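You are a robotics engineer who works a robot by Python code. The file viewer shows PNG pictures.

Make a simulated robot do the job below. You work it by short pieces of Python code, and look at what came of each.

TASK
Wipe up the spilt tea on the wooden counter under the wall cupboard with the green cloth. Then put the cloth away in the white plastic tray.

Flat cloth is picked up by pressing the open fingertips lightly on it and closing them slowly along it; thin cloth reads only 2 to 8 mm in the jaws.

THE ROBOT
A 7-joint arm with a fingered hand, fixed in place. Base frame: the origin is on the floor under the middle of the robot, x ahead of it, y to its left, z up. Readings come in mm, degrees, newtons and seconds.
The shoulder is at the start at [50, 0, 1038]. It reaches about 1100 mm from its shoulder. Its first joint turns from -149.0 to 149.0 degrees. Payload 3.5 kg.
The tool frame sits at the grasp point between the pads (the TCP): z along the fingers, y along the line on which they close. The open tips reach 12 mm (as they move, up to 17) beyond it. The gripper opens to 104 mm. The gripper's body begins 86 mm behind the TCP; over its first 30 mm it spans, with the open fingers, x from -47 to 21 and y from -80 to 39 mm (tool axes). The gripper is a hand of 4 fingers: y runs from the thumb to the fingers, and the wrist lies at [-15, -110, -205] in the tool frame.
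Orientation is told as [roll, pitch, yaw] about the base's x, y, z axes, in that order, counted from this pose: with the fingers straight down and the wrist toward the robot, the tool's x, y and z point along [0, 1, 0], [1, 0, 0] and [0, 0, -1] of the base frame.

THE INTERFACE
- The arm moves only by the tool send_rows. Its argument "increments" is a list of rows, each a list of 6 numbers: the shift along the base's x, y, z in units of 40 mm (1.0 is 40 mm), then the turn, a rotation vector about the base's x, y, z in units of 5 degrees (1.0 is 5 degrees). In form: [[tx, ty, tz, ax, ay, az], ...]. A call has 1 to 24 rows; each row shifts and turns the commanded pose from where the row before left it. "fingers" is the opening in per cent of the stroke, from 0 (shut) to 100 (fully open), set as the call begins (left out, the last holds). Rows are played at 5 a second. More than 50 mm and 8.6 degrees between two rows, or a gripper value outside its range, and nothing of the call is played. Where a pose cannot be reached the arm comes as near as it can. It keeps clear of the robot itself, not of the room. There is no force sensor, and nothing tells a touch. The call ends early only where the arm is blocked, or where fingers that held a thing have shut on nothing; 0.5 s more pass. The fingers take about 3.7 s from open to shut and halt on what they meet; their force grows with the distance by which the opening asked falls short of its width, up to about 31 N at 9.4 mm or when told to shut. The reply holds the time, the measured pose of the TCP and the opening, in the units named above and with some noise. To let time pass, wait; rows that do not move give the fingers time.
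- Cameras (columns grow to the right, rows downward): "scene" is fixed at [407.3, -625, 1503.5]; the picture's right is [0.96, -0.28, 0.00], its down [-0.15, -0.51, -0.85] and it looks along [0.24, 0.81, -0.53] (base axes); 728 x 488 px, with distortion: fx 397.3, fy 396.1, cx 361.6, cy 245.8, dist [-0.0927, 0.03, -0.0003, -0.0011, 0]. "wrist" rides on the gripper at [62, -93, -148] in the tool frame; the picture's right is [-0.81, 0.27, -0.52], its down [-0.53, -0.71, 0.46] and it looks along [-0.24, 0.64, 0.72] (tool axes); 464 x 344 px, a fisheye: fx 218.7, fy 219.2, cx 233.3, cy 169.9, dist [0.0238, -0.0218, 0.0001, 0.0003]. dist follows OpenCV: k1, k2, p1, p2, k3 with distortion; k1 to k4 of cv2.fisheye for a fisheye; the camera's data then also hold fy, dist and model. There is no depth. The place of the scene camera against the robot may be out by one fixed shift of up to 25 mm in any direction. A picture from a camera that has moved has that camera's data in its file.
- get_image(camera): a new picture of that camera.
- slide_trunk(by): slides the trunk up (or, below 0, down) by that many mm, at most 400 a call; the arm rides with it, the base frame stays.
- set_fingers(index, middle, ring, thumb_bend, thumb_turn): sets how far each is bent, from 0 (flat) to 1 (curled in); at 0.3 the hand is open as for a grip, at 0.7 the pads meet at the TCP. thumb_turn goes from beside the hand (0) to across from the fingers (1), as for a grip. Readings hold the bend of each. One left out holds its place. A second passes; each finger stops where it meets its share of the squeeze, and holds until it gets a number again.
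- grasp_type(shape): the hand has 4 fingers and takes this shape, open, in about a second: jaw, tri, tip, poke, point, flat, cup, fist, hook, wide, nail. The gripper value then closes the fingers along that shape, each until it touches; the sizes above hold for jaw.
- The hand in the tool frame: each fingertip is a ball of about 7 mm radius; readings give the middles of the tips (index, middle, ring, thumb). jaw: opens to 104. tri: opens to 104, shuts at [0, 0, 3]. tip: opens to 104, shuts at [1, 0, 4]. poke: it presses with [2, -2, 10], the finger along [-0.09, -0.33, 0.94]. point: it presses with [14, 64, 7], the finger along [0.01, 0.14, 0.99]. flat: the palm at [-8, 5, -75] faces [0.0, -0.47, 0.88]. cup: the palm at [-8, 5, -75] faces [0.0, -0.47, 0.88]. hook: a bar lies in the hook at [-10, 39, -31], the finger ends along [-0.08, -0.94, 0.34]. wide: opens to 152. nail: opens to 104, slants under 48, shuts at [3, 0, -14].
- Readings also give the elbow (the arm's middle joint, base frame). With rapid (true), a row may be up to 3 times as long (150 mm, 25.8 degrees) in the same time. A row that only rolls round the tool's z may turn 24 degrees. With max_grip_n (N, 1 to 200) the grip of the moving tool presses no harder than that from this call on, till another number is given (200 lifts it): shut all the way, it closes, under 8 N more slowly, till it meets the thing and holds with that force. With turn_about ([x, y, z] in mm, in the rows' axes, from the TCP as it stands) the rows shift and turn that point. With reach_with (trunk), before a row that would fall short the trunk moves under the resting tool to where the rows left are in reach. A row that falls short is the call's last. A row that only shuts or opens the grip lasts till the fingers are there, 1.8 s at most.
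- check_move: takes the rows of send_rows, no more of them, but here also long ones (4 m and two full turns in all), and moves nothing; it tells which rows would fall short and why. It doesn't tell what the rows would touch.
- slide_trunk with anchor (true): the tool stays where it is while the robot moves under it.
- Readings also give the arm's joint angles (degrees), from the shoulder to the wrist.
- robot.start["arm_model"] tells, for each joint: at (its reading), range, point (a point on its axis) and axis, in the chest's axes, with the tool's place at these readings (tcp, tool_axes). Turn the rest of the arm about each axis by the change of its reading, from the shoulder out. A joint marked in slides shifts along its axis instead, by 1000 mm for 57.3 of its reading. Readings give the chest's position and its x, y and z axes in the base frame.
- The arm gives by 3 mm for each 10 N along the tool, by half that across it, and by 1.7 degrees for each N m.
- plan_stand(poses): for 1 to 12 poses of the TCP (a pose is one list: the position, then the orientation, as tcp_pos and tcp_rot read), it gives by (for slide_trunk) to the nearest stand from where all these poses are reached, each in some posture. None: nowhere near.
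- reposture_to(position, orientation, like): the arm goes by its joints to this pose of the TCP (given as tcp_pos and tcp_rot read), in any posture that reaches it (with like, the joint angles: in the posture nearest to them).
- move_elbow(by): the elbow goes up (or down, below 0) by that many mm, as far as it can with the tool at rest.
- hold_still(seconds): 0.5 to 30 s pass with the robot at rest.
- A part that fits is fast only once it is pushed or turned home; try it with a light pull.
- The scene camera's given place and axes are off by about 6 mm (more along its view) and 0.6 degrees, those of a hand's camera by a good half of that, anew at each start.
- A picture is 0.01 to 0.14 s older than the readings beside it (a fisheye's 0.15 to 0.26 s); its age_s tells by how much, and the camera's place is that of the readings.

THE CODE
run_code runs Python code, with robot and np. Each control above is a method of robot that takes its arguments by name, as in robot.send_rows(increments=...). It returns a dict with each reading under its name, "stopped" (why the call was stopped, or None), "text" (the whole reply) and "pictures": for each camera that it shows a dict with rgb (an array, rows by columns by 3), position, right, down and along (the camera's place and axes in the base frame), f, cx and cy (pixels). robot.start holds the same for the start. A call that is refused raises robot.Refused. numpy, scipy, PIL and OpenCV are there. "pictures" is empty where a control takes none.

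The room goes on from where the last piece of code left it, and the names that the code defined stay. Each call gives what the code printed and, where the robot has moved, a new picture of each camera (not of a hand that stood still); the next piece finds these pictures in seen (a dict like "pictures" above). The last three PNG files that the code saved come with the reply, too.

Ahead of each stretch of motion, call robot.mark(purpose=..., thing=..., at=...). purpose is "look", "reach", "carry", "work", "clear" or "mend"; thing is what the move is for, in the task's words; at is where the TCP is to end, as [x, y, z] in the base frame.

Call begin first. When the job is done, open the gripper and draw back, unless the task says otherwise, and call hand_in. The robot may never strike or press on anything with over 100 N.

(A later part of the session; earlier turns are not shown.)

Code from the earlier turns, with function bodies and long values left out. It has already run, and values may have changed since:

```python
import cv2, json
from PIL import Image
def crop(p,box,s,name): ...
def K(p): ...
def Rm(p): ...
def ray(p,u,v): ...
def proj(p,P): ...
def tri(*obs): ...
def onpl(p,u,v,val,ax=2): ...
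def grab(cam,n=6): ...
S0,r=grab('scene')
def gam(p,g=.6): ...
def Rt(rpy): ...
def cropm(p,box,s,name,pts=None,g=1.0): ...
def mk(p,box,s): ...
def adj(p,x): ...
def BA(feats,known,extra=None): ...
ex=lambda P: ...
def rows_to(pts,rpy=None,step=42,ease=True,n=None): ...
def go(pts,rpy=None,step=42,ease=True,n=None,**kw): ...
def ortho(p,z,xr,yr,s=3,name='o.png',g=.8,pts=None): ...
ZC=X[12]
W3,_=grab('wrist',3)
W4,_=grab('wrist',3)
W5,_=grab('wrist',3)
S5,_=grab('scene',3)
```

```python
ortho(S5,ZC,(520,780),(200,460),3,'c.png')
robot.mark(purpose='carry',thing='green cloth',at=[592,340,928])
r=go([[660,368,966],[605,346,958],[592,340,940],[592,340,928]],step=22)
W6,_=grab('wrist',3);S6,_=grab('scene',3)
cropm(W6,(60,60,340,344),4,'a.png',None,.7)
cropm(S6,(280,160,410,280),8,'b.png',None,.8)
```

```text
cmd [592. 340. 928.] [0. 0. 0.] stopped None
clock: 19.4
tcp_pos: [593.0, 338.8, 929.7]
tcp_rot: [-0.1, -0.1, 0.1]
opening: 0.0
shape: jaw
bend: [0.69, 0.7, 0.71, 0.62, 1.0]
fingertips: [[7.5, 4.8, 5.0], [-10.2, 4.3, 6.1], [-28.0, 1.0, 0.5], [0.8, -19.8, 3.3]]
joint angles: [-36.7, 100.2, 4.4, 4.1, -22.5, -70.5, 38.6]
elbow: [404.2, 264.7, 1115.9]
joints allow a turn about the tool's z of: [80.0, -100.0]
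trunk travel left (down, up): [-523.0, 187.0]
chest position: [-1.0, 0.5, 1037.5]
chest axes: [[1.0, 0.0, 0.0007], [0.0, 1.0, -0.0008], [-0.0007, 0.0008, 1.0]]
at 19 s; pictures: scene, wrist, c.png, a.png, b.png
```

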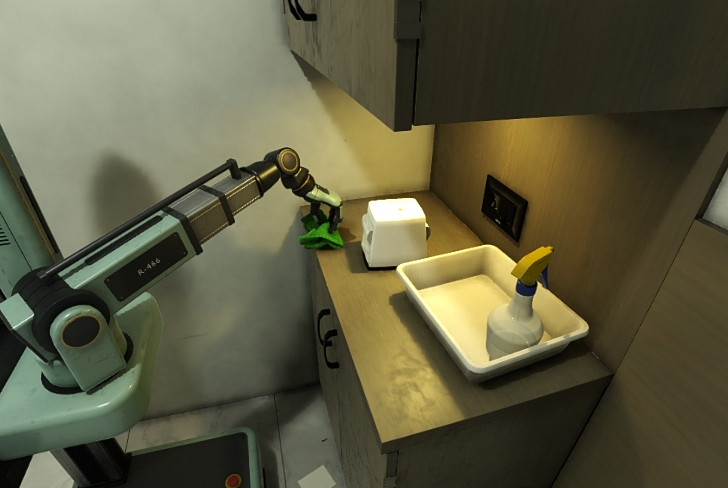

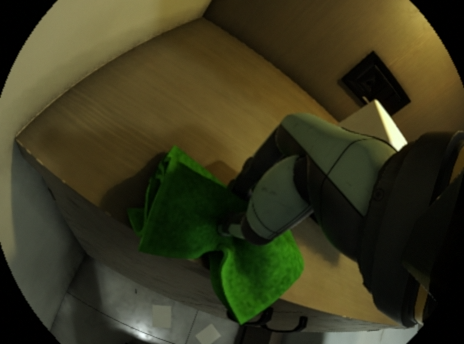

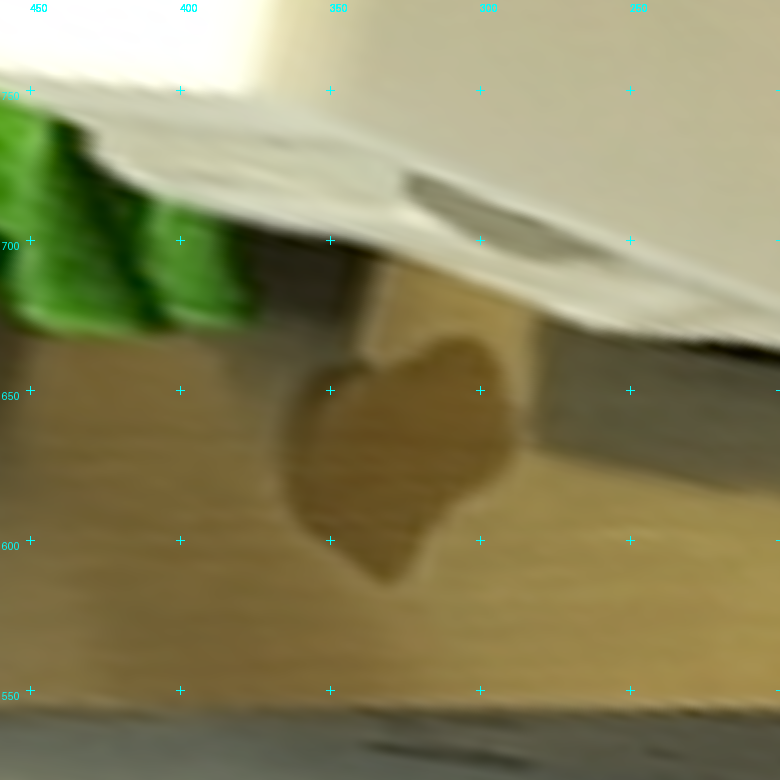

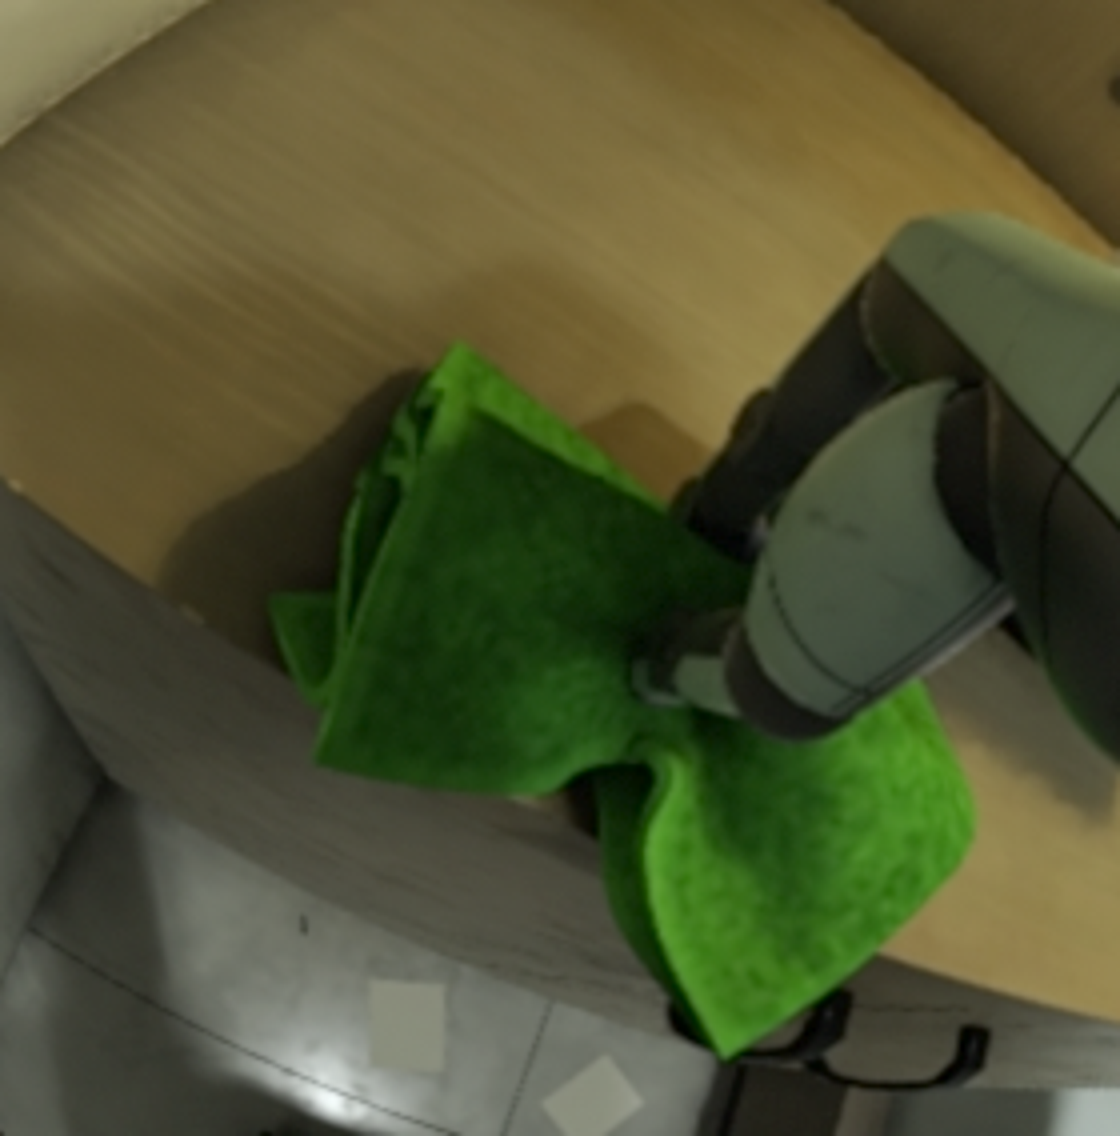

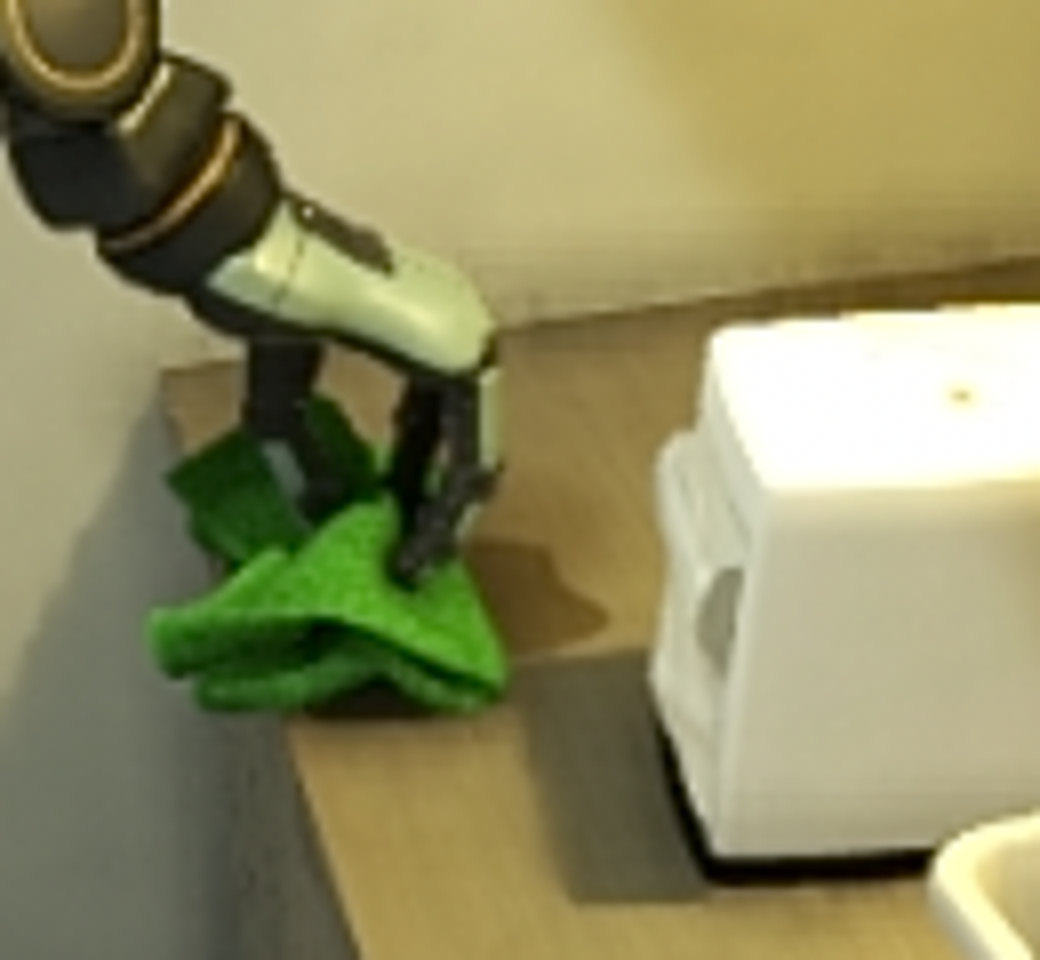

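```python
robot.mark(purpose='work',thing='spilt tea',at=[740,352,921])
r=go([[596,339,921.5],[640,337,921],[690,340,921],[740,352,921]],step=8)
W7,_=grab('wrist',3);S7,_=grab('scene',4)
cropm(W7,(60,60,340,344),4,'a.png',None,.7)
cropm(S7,(280,160,410,280),8,'b.png',None,.8)
ortho(S7,ZC,(520,780),(200,460),3,'c.png');
```

```text
cmd [740. 352. 921.] [0. 0. 0.] stopped None
clock: 24.0
tcp_pos: [738.8, 351.7, 925.2]
tcp_rot: [-0.1, 0.1, 0.0]
opening: 0.0
shape: jaw
bend: [0.69, 0.7, 0.71, 0.62, 1.0]
fingertips: [[7.5, 4.8, 5.0], [-10.2, 4.3, 6.1], [-28.0, 1.0, 0.5], [0.8, -19.8, 3.3]]
joint angles: [-30.0, 97.8, 8.1, 7.8, -19.2, -66.1, 32.8]
elbow: [545.6, 284.7, 1116.0]
joints allow a turn about the tool's z of: [90.0, -140.0]
trunk travel left (down, up): [-523.0, 187.0]
chest position: [-1.5, 1.1, 1036.4]
chest axes: [[1.0, 0.0, 0.0012], [0.0, 1.0, -0.0005], [-0.0012, 0.0005, 1.0]]
at 24 s; pictures: scene, wrist, a.png, b.png, c.png
```

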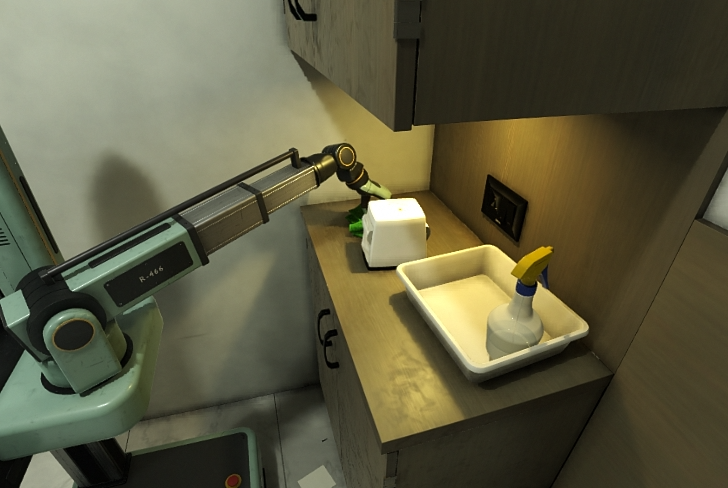

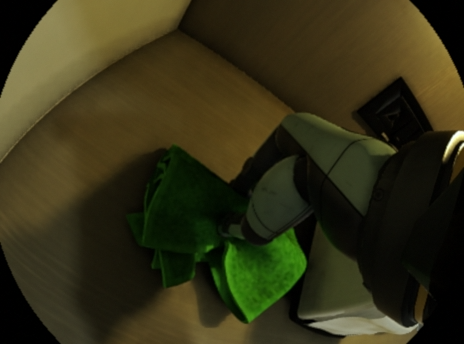

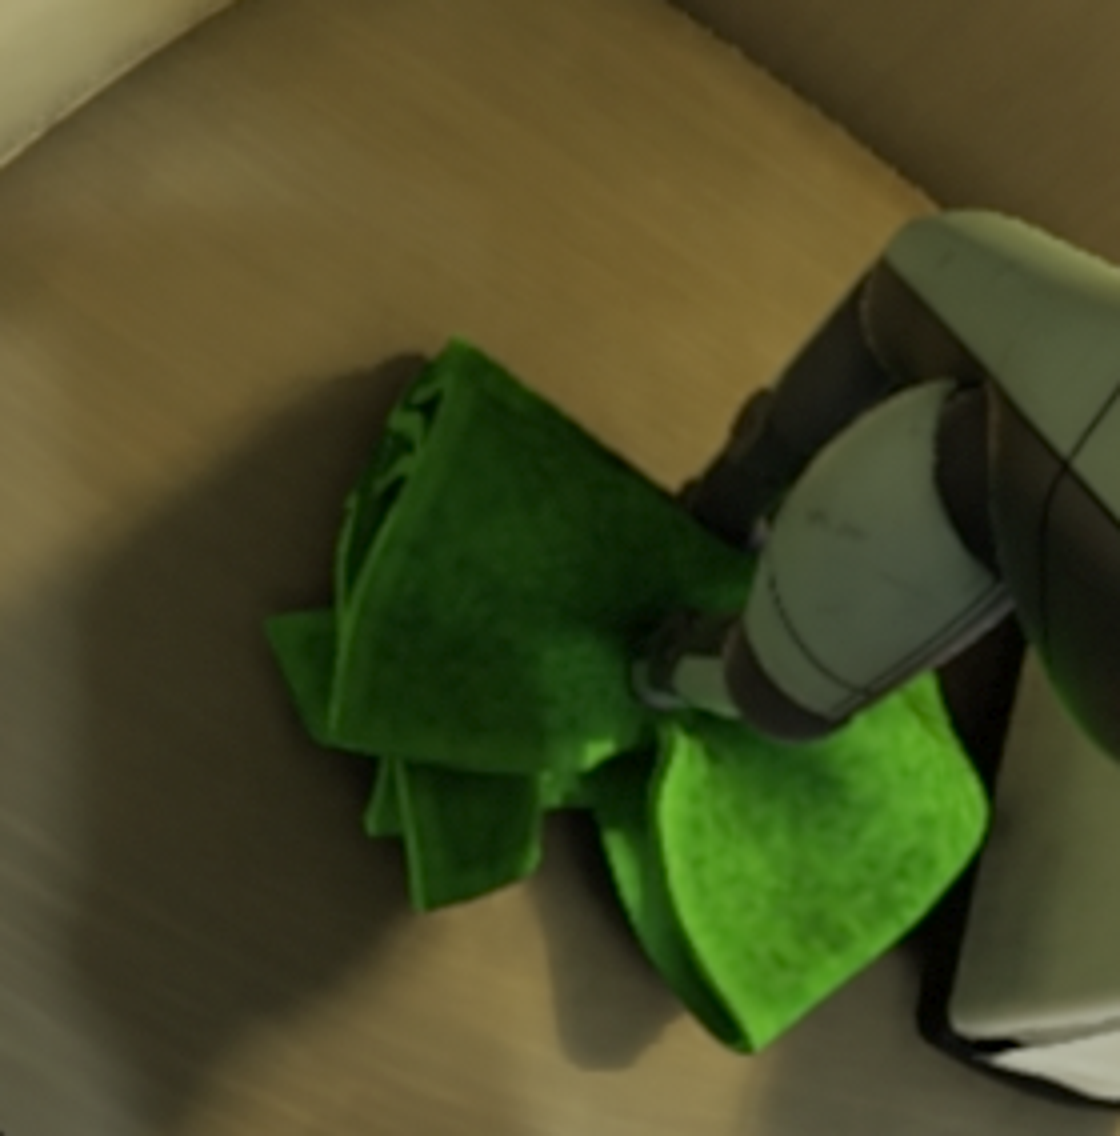

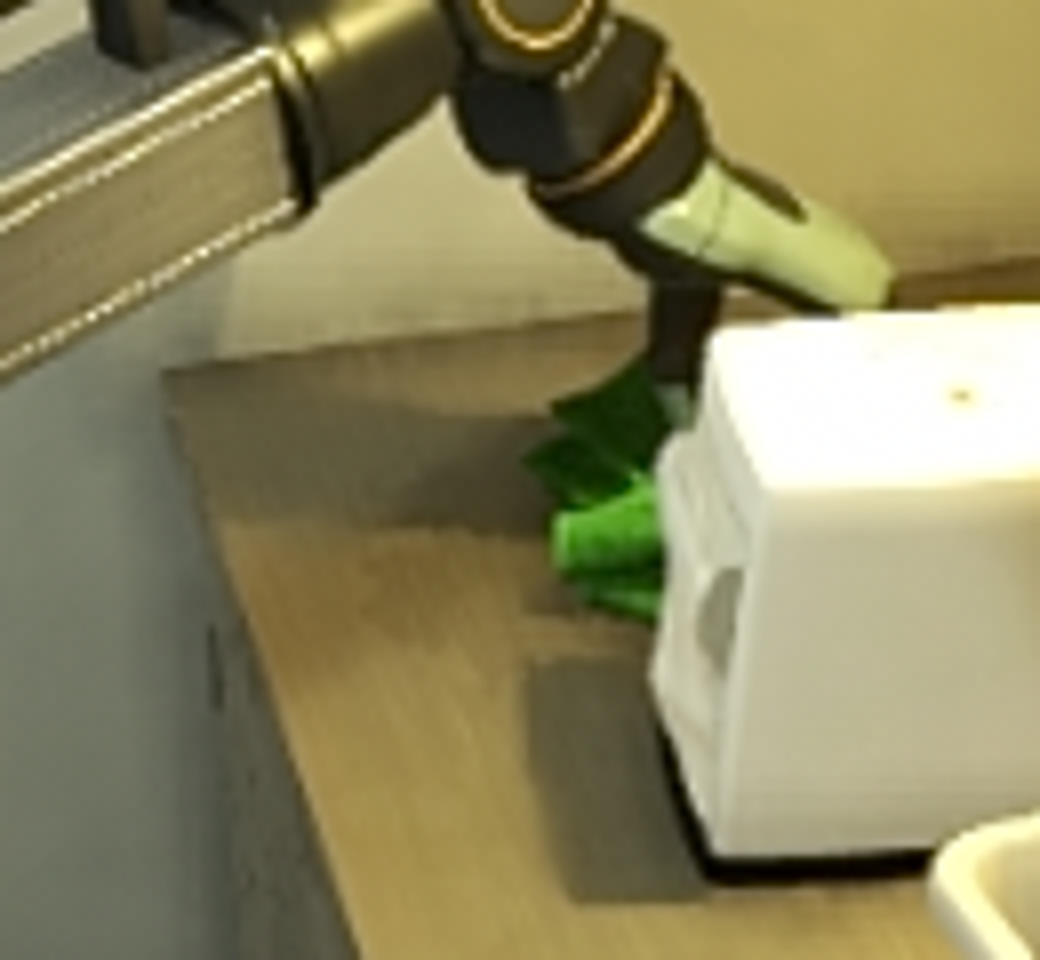

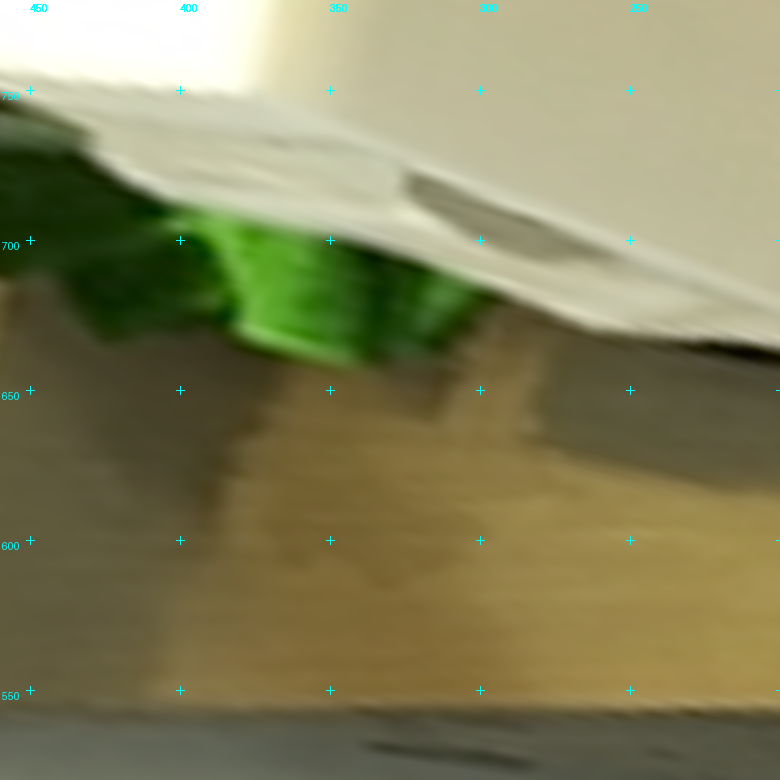

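```python
def grabf(cam,n=12):
    ps=[robot.get_image(camera=cam)['pictures'][cam] for i in range(n)]
    p=dict(ps[-1]);p['f32']=np.mean([q['rgb'].astype(np.float32) for q in ps],0);p['rgb']=p['f32'].round().astype(np.uint8)
    for k in('position','right','down','along'): p[k]=np.mean([q[k] for q in ps],0)
    return p
def enh(p,box,s,name,lo=2,hi=98,ref=None):
    A=p.get('f32',p['rgb'].astype(np.float32))
    im=A[box[1]:box[3],box[0]:box[2]]
    rf=im if ref is None else A[ref[1]:ref[3],ref[0]:ref[2]]
    l,h_=np.percentile(rf.reshape(-1,3),[lo,hi],axis=0)
    im=cv2.resize(im,None,fx=s,fy=s,interpolation=cv2.INTER_CUBIC)
    Image.fromarray(np.clip((im-l)/(h_-l)*215+20,0,255).astype(np.uint8)).save(name)
S7=grabf('scene',16);W7=grabf('wrist',12)
enh(S7,(300,205,380,265),12,'a.png',ref=(320,228,345,248))
enh(W7,(120,270,300,344),6,'b.png',ref=(160,328,250,344))
```

```text
at 24 s; pictures: a.png, b.png
```

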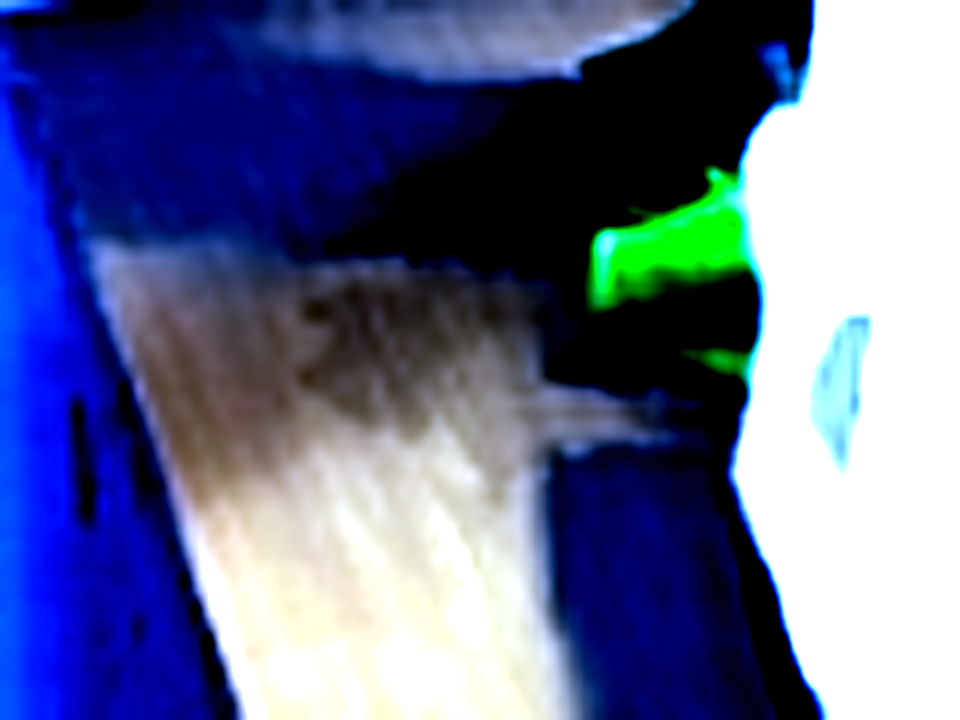

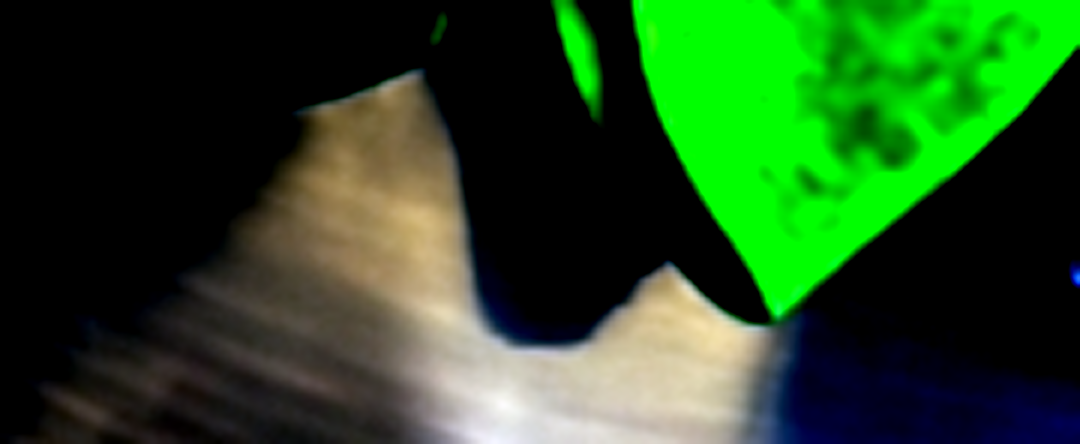

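```python
robot.mark(purpose='work',thing='spilt tea',at=[735,375,921.5])
r=go([[695,334,921.5],[640,328,921.5],[598,328,921.5],[586,345,921.5],[602,362,921.5],[660,366,921.5],[735,375,921.5]],n=24)
W8=grabf('wrist',6);S8=grabf('scene',16)
cropm(W8,(60,60,340,344),4,'a.png',None,.7)
cropm(S8,(280,160,410,280),8,'b.png',None,.8)
enh(S8,(300,205,380,265),12,'c.png',ref=(320,228,345,248))
```

```text
cmd [735.  375.  921.5] [0. 0. 0.] stopped None
clock: 29.2
tcp_pos: [734.4, 374.5, 923.0]
tcp_rot: [-0.1, 0.1, 0.0]
opening: 0.0
shape: jaw
bend: [0.69, 0.7, 0.71, 0.62, 1.0]
fingertips: [[7.5, 4.8, 5.0], [-10.2, 4.3, 6.1], [-28.0, 1.0, 0.5], [0.8, -19.8, 3.3]]
joint angles: [-31.9, 97.7, 8.3, 8.0, -20.2, -66.6, 34.8]
elbow: [543.4, 305.9, 1117.3]
joints allow a turn about the tool's z of: [90.0, -140.0]
trunk travel left (down, up): [-523.0, 187.0]
chest position: [-1.3, 1.3, 1036.4]
chest axes: [[1.0, 0.0, 0.001], [0.0, 1.0, -0.0007], [-0.001, 0.0007, 1.0]]
at 29 s; pictures: scene, wrist, a.png, b.png, c.png
```

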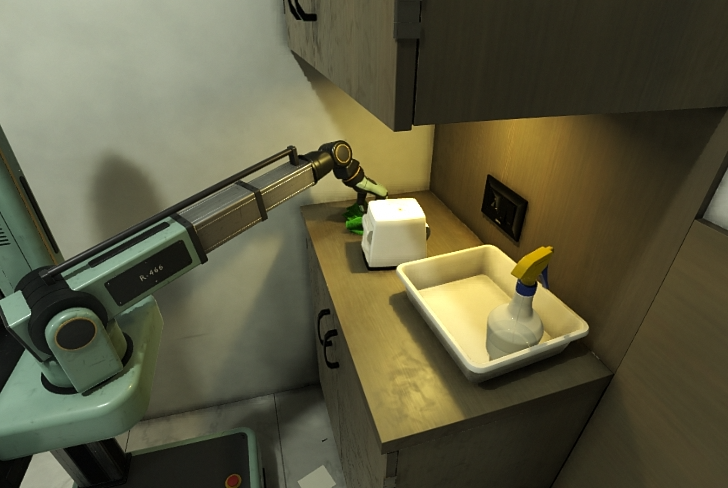

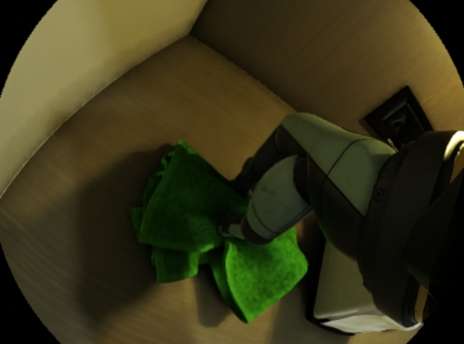

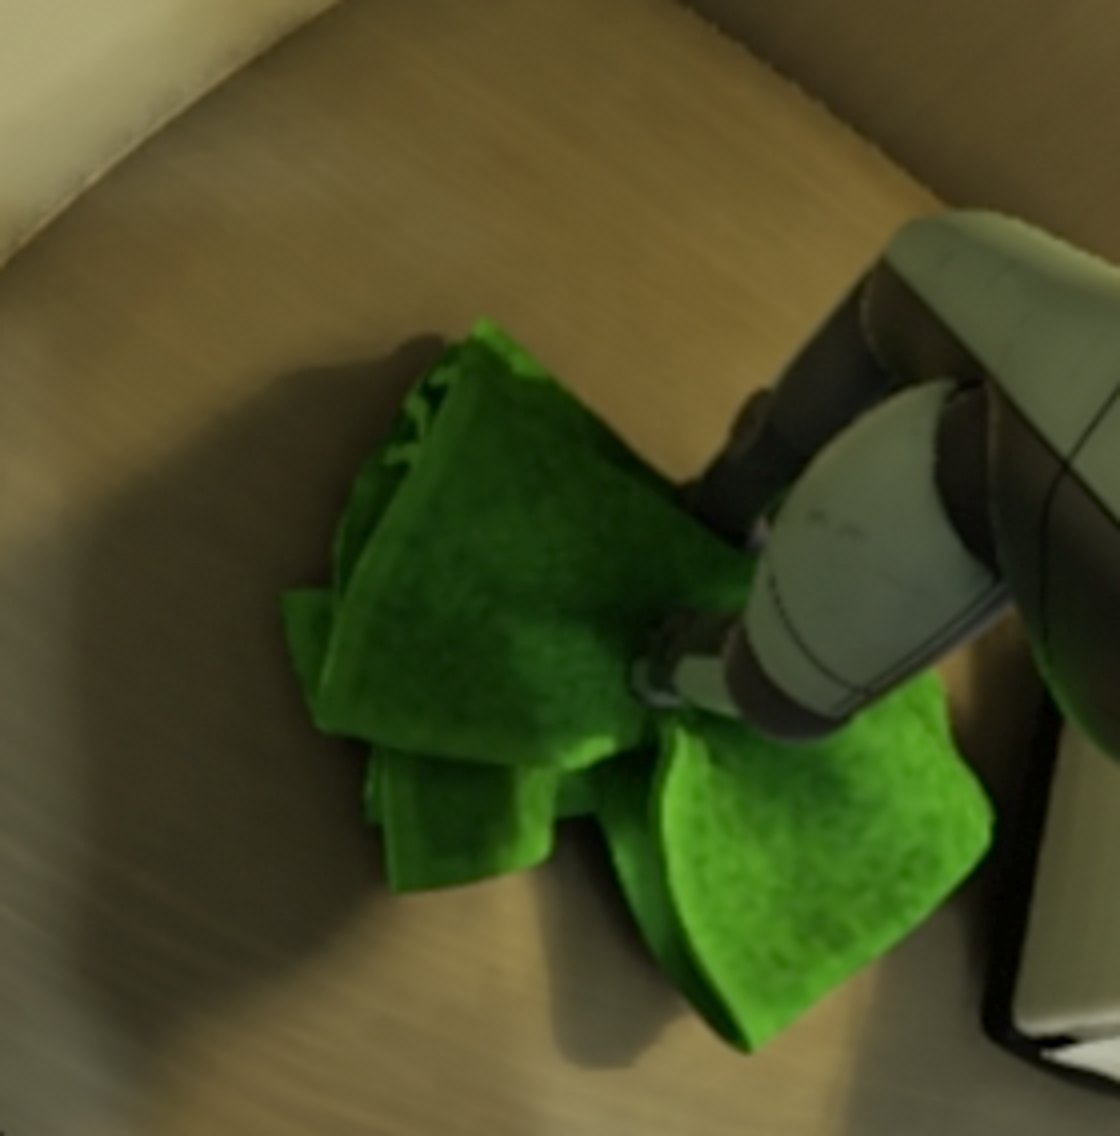

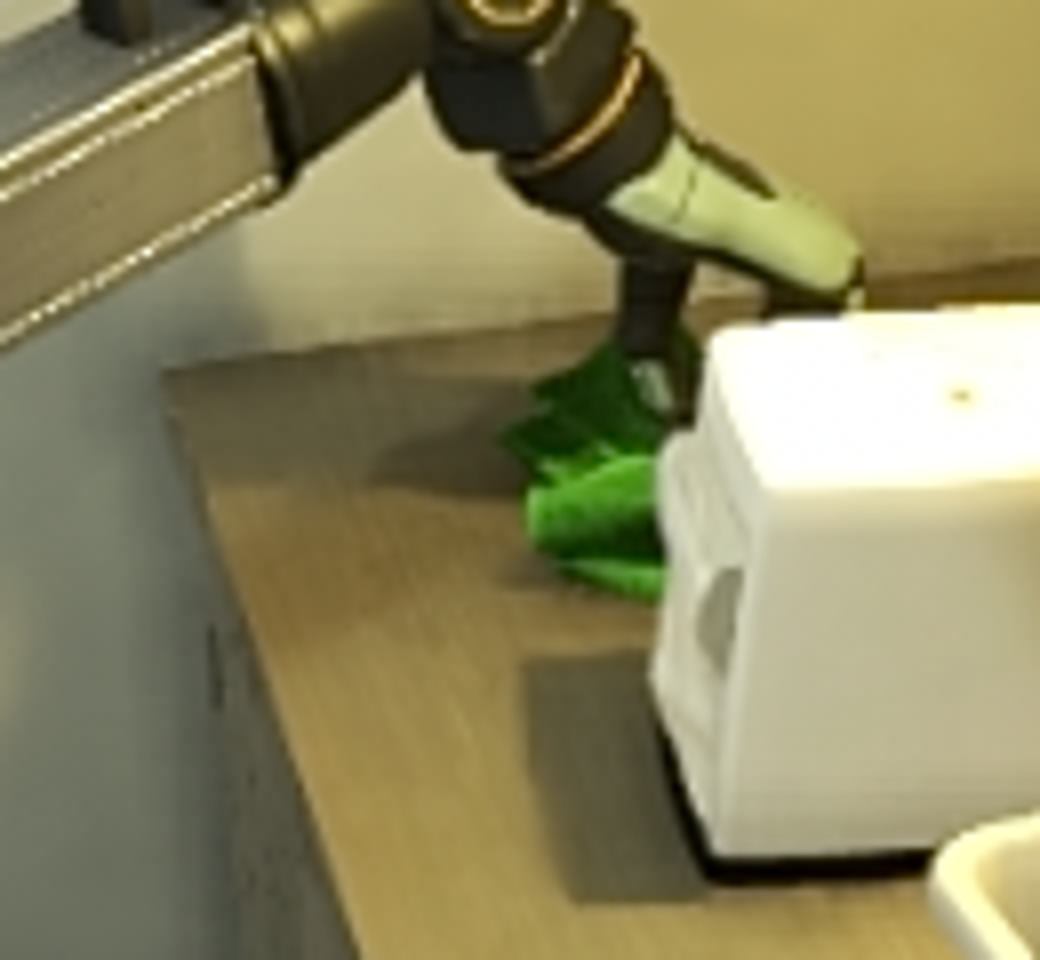

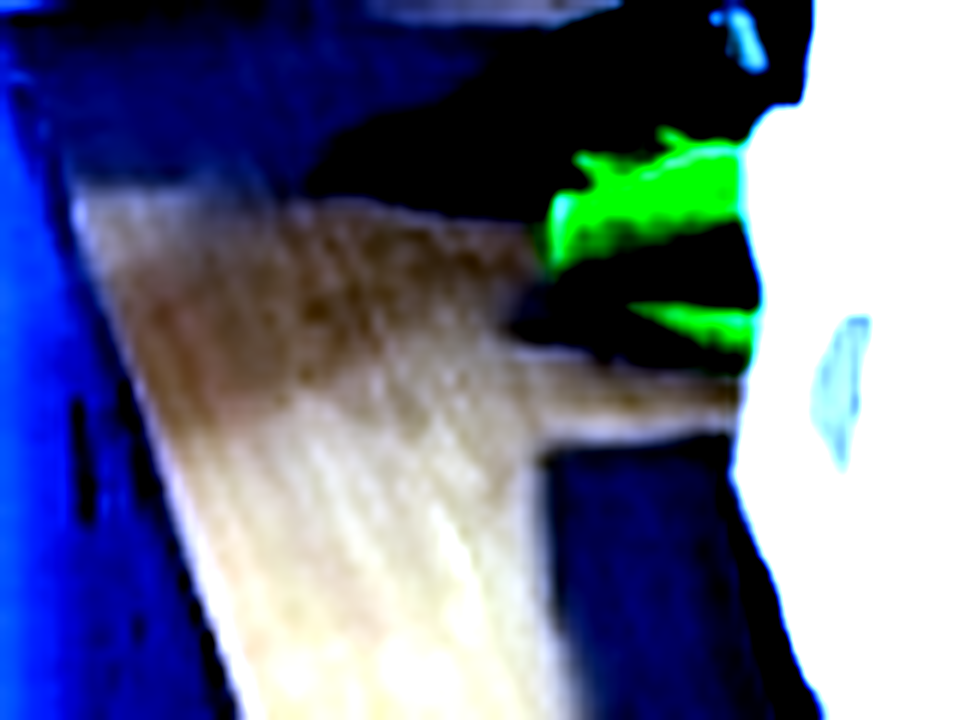

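```python
robot.mark(purpose='carry',thing='green cloth',at=[810,-40,940])
r=go([[725,372,960],[660,345,1010],[595,275,1040]],step=28)
W9=grabf('wrist',10);S9=grabf('scene',16)
cropm(W9,(0,20,340,344),3.5,'a.png',None,.7)
cropm(S9,(280,150,610,400),4,'b.png',None,.8)
enh(S9,(300,205,380,265),12,'c.png',ref=(320,228,345,248))
```

```text
cmd [ 595.  275. 1040.] [0. 0. 0.] stopped None
clock: 31.6
tcp_pos: [595.8, 275.6, 1040.4]
tcp_rot: [-0.1, -0.1, 0.1]
opening: 0.0
shape: jaw
bend: [0.69, 0.7, 0.71, 0.62, 1.0]
fingertips: [[7.5, 4.8, 5.0], [-10.2, 4.3, 6.1], [-28.0, 1.0, 0.5], [0.8, -19.8, 3.3]]
joint angles: [-30.8, 112.2, 4.3, 4.1, -18.3, -79.7, 28.8]
elbow: [406.1, 213.3, 1206.4]
joints allow a turn about the tool's z of: [70.0, -80.0]
trunk travel left (down, up): [-523.0, 187.0]
chest position: [1.2, 0.3, 1036.5]
chest axes: [[1.0, 0.0, 0.0005], [0.0, 1.0, -0.0008], [-0.0005, 0.0008, 1.0]]
at 32 s; pictures: scene, wrist, a.png, b.png, c.png
```

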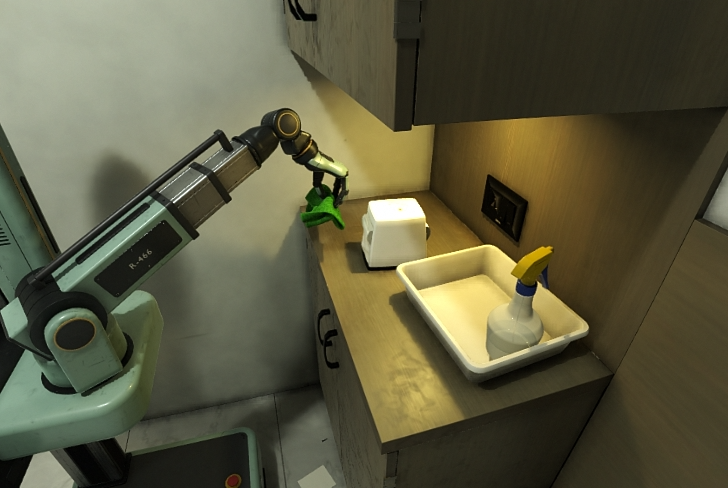

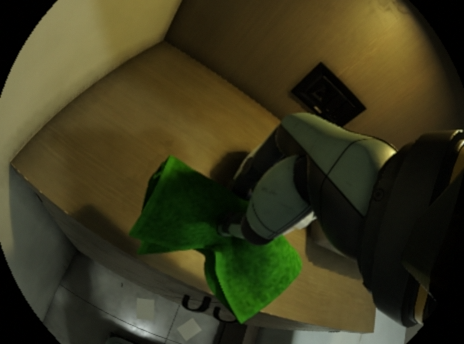

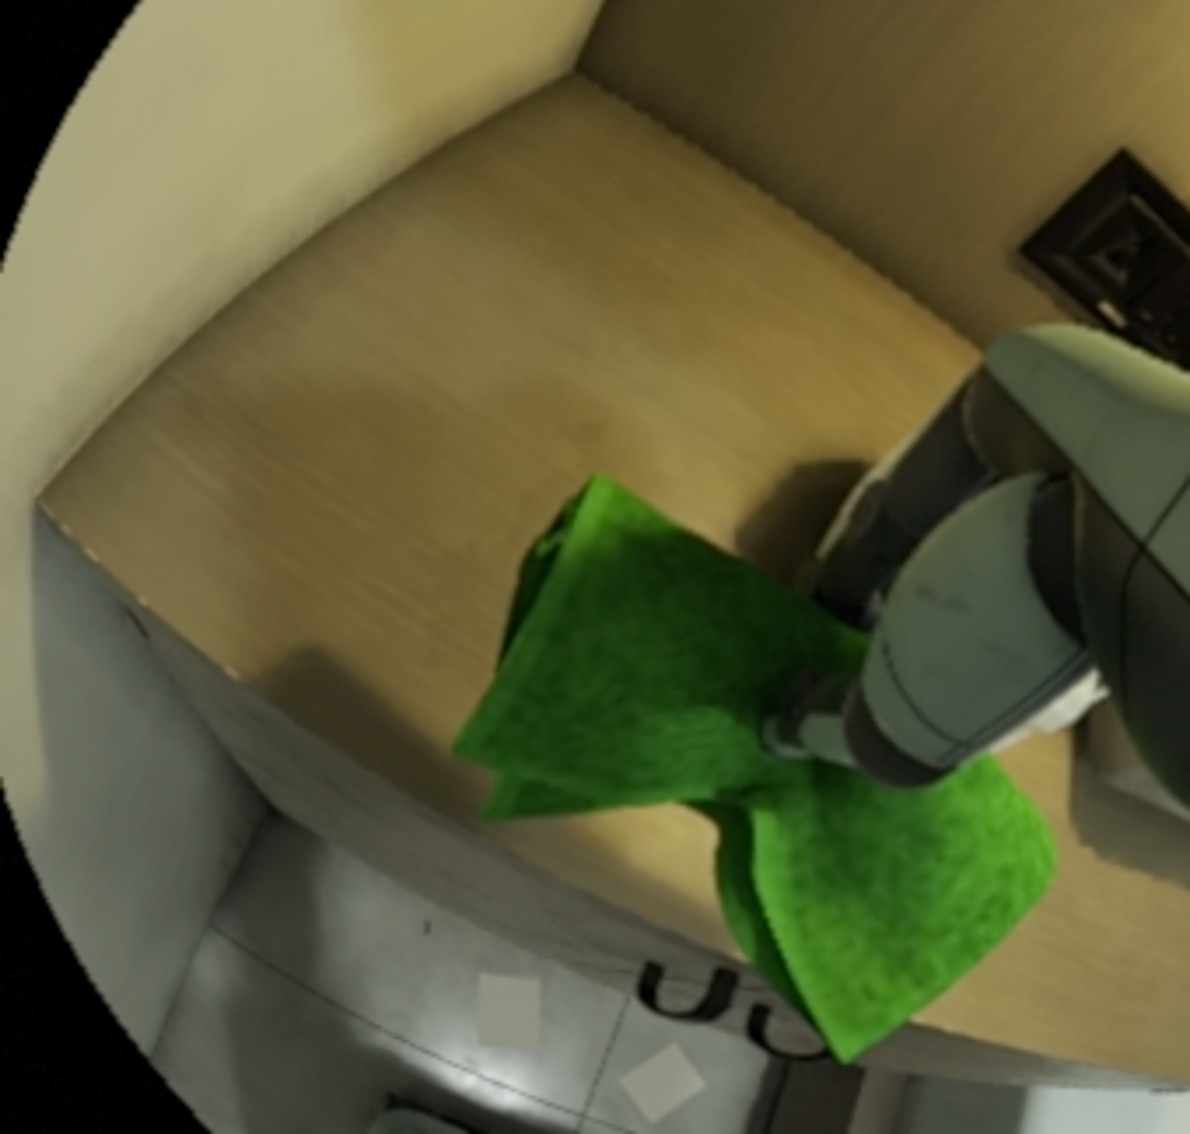

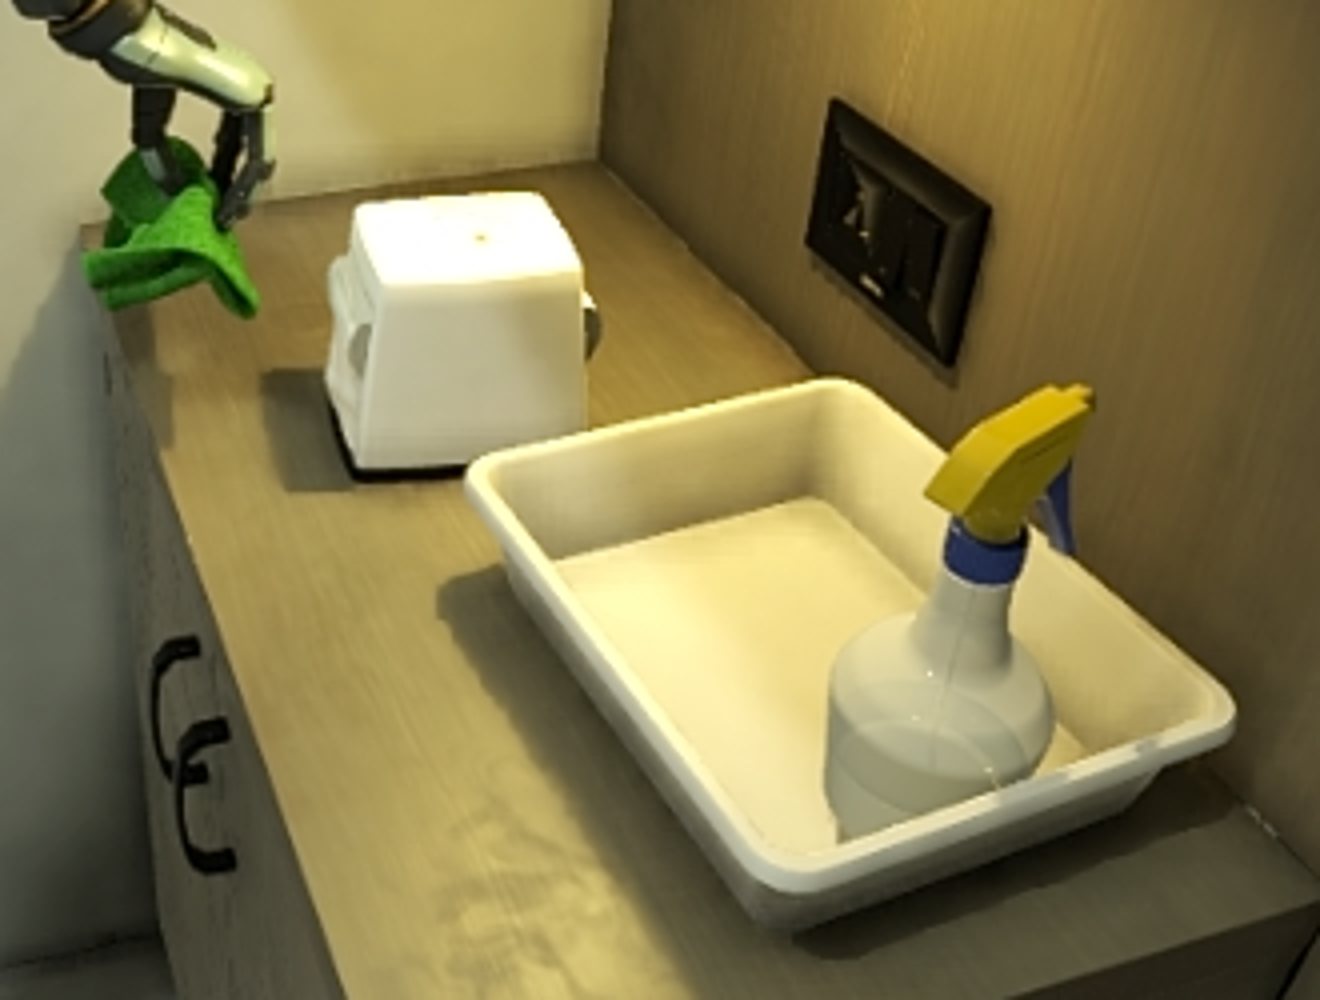

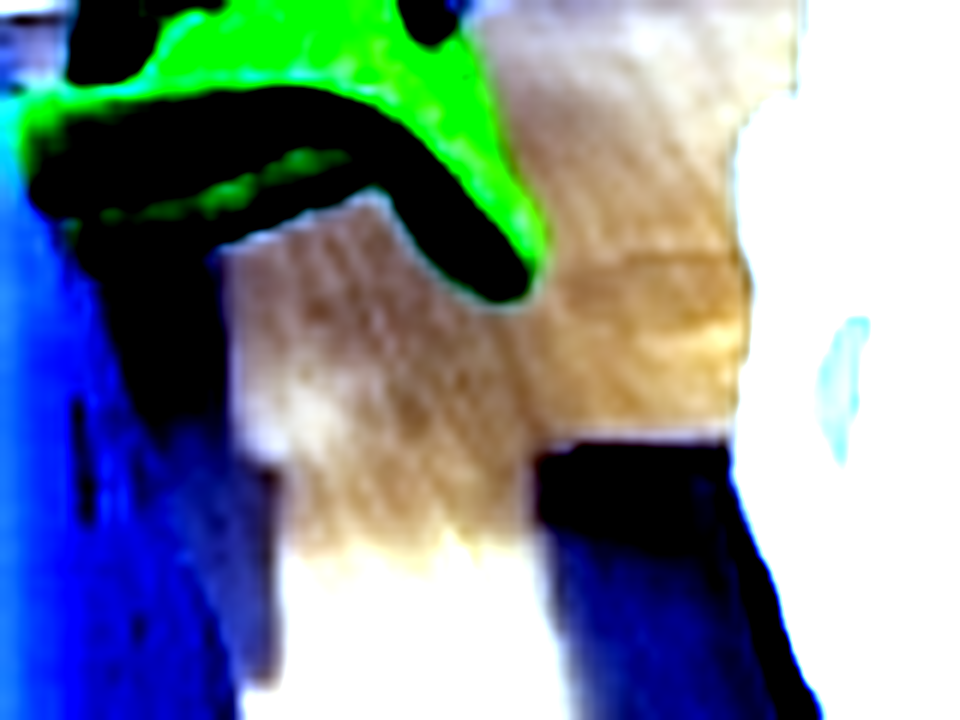

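```python
def ratio(A,B,box,s,name,rng=.15,ref=(345,275,375,300)):
    a_=A.get('f32',A['rgb'].astype(np.float32));b_=B.get('f32',B['rgb'].astype(np.float32))
    R=np.log((a_+2)/(b_+2));R-=np.median(R[ref[1]:ref[3],ref[0]:ref[2]].reshape(-1,3),0)
    im=cv2.resize(R[box[1]:box[3],box[0]:box[2]],None,fx=s,fy=s,interpolation=cv2.INTER_CUBIC)
    Image.fromarray(np.clip(128+im/rng*127,0,255).astype(np.uint8)).save(name);return R
R=ratio(S9,S0,(300,200,380,265),12,'a.png')
print(np.round(R[218:243,354:360].mean(1),3))
print('puddle',R[232:238,336:344].mean((0,1)))
im=ortho(W9,ZC,(540,900),(200,540),3,'b.png',g=1).astype(np.float32)
gI=np.log(im[...,1]+im[...,0]+2);hp=cv2.GaussianBlur(gI,(0,0),3)-cv2.medianBlur((np.clip((gI-3.5)*100,0,255)).astype(np.uint8),151)/100.-3.5
Image.fromarray(np.clip(128+hp*1200,0,255).astype(np.uint8)).save('c.png')
enh(W9,(60,90,250,230),6,'b.png',ref=(100,110,210,155))
```

```text
[[-0.105 -0.154 -0.244]
 [-0.12  -0.174 -0.269]
 [-0.136 -0.198 -0.306]
 [-0.148 -0.214 -0.344]
 [-0.149 -0.214 -0.348]
 [-0.152 -0.221 -0.363]
 [-0.146 -0.215 -0.334]
 [-0.149 -0.22  -0.323]
 [-0.212 -0.295 -0.481]
 [-0.206 -0.287 -0.428]
 [-0.206 -0.286 -0.426]
 [-0.212 -0.291 -0.443]
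 [-0.212 -0.292 -0.454]
 [-0.211 -0.297 -0.468]
 [-0.188 -0.269 -0.412]
 [-0.149 -0.223 -0.331]
 [-0.176 -0.254 -0.431]
 [-0.129 -0.185 -0.351]
 [ 0.088  0.109  0.324]
 [ 0.066  0.094  0.305]
 [-0.06  -0.076 -0.077]
 [-0.184 -0.244 -0.409]
 [-0.142 -0.203 -0.313]
 [-0.038 -0.078 -0.09 ]
 [-0.164 -0.219 -0.355]]
puddle [0.155677   0.25583723 0.46319768]
at 32 s; pictures: a.png, c.png, b.png
```

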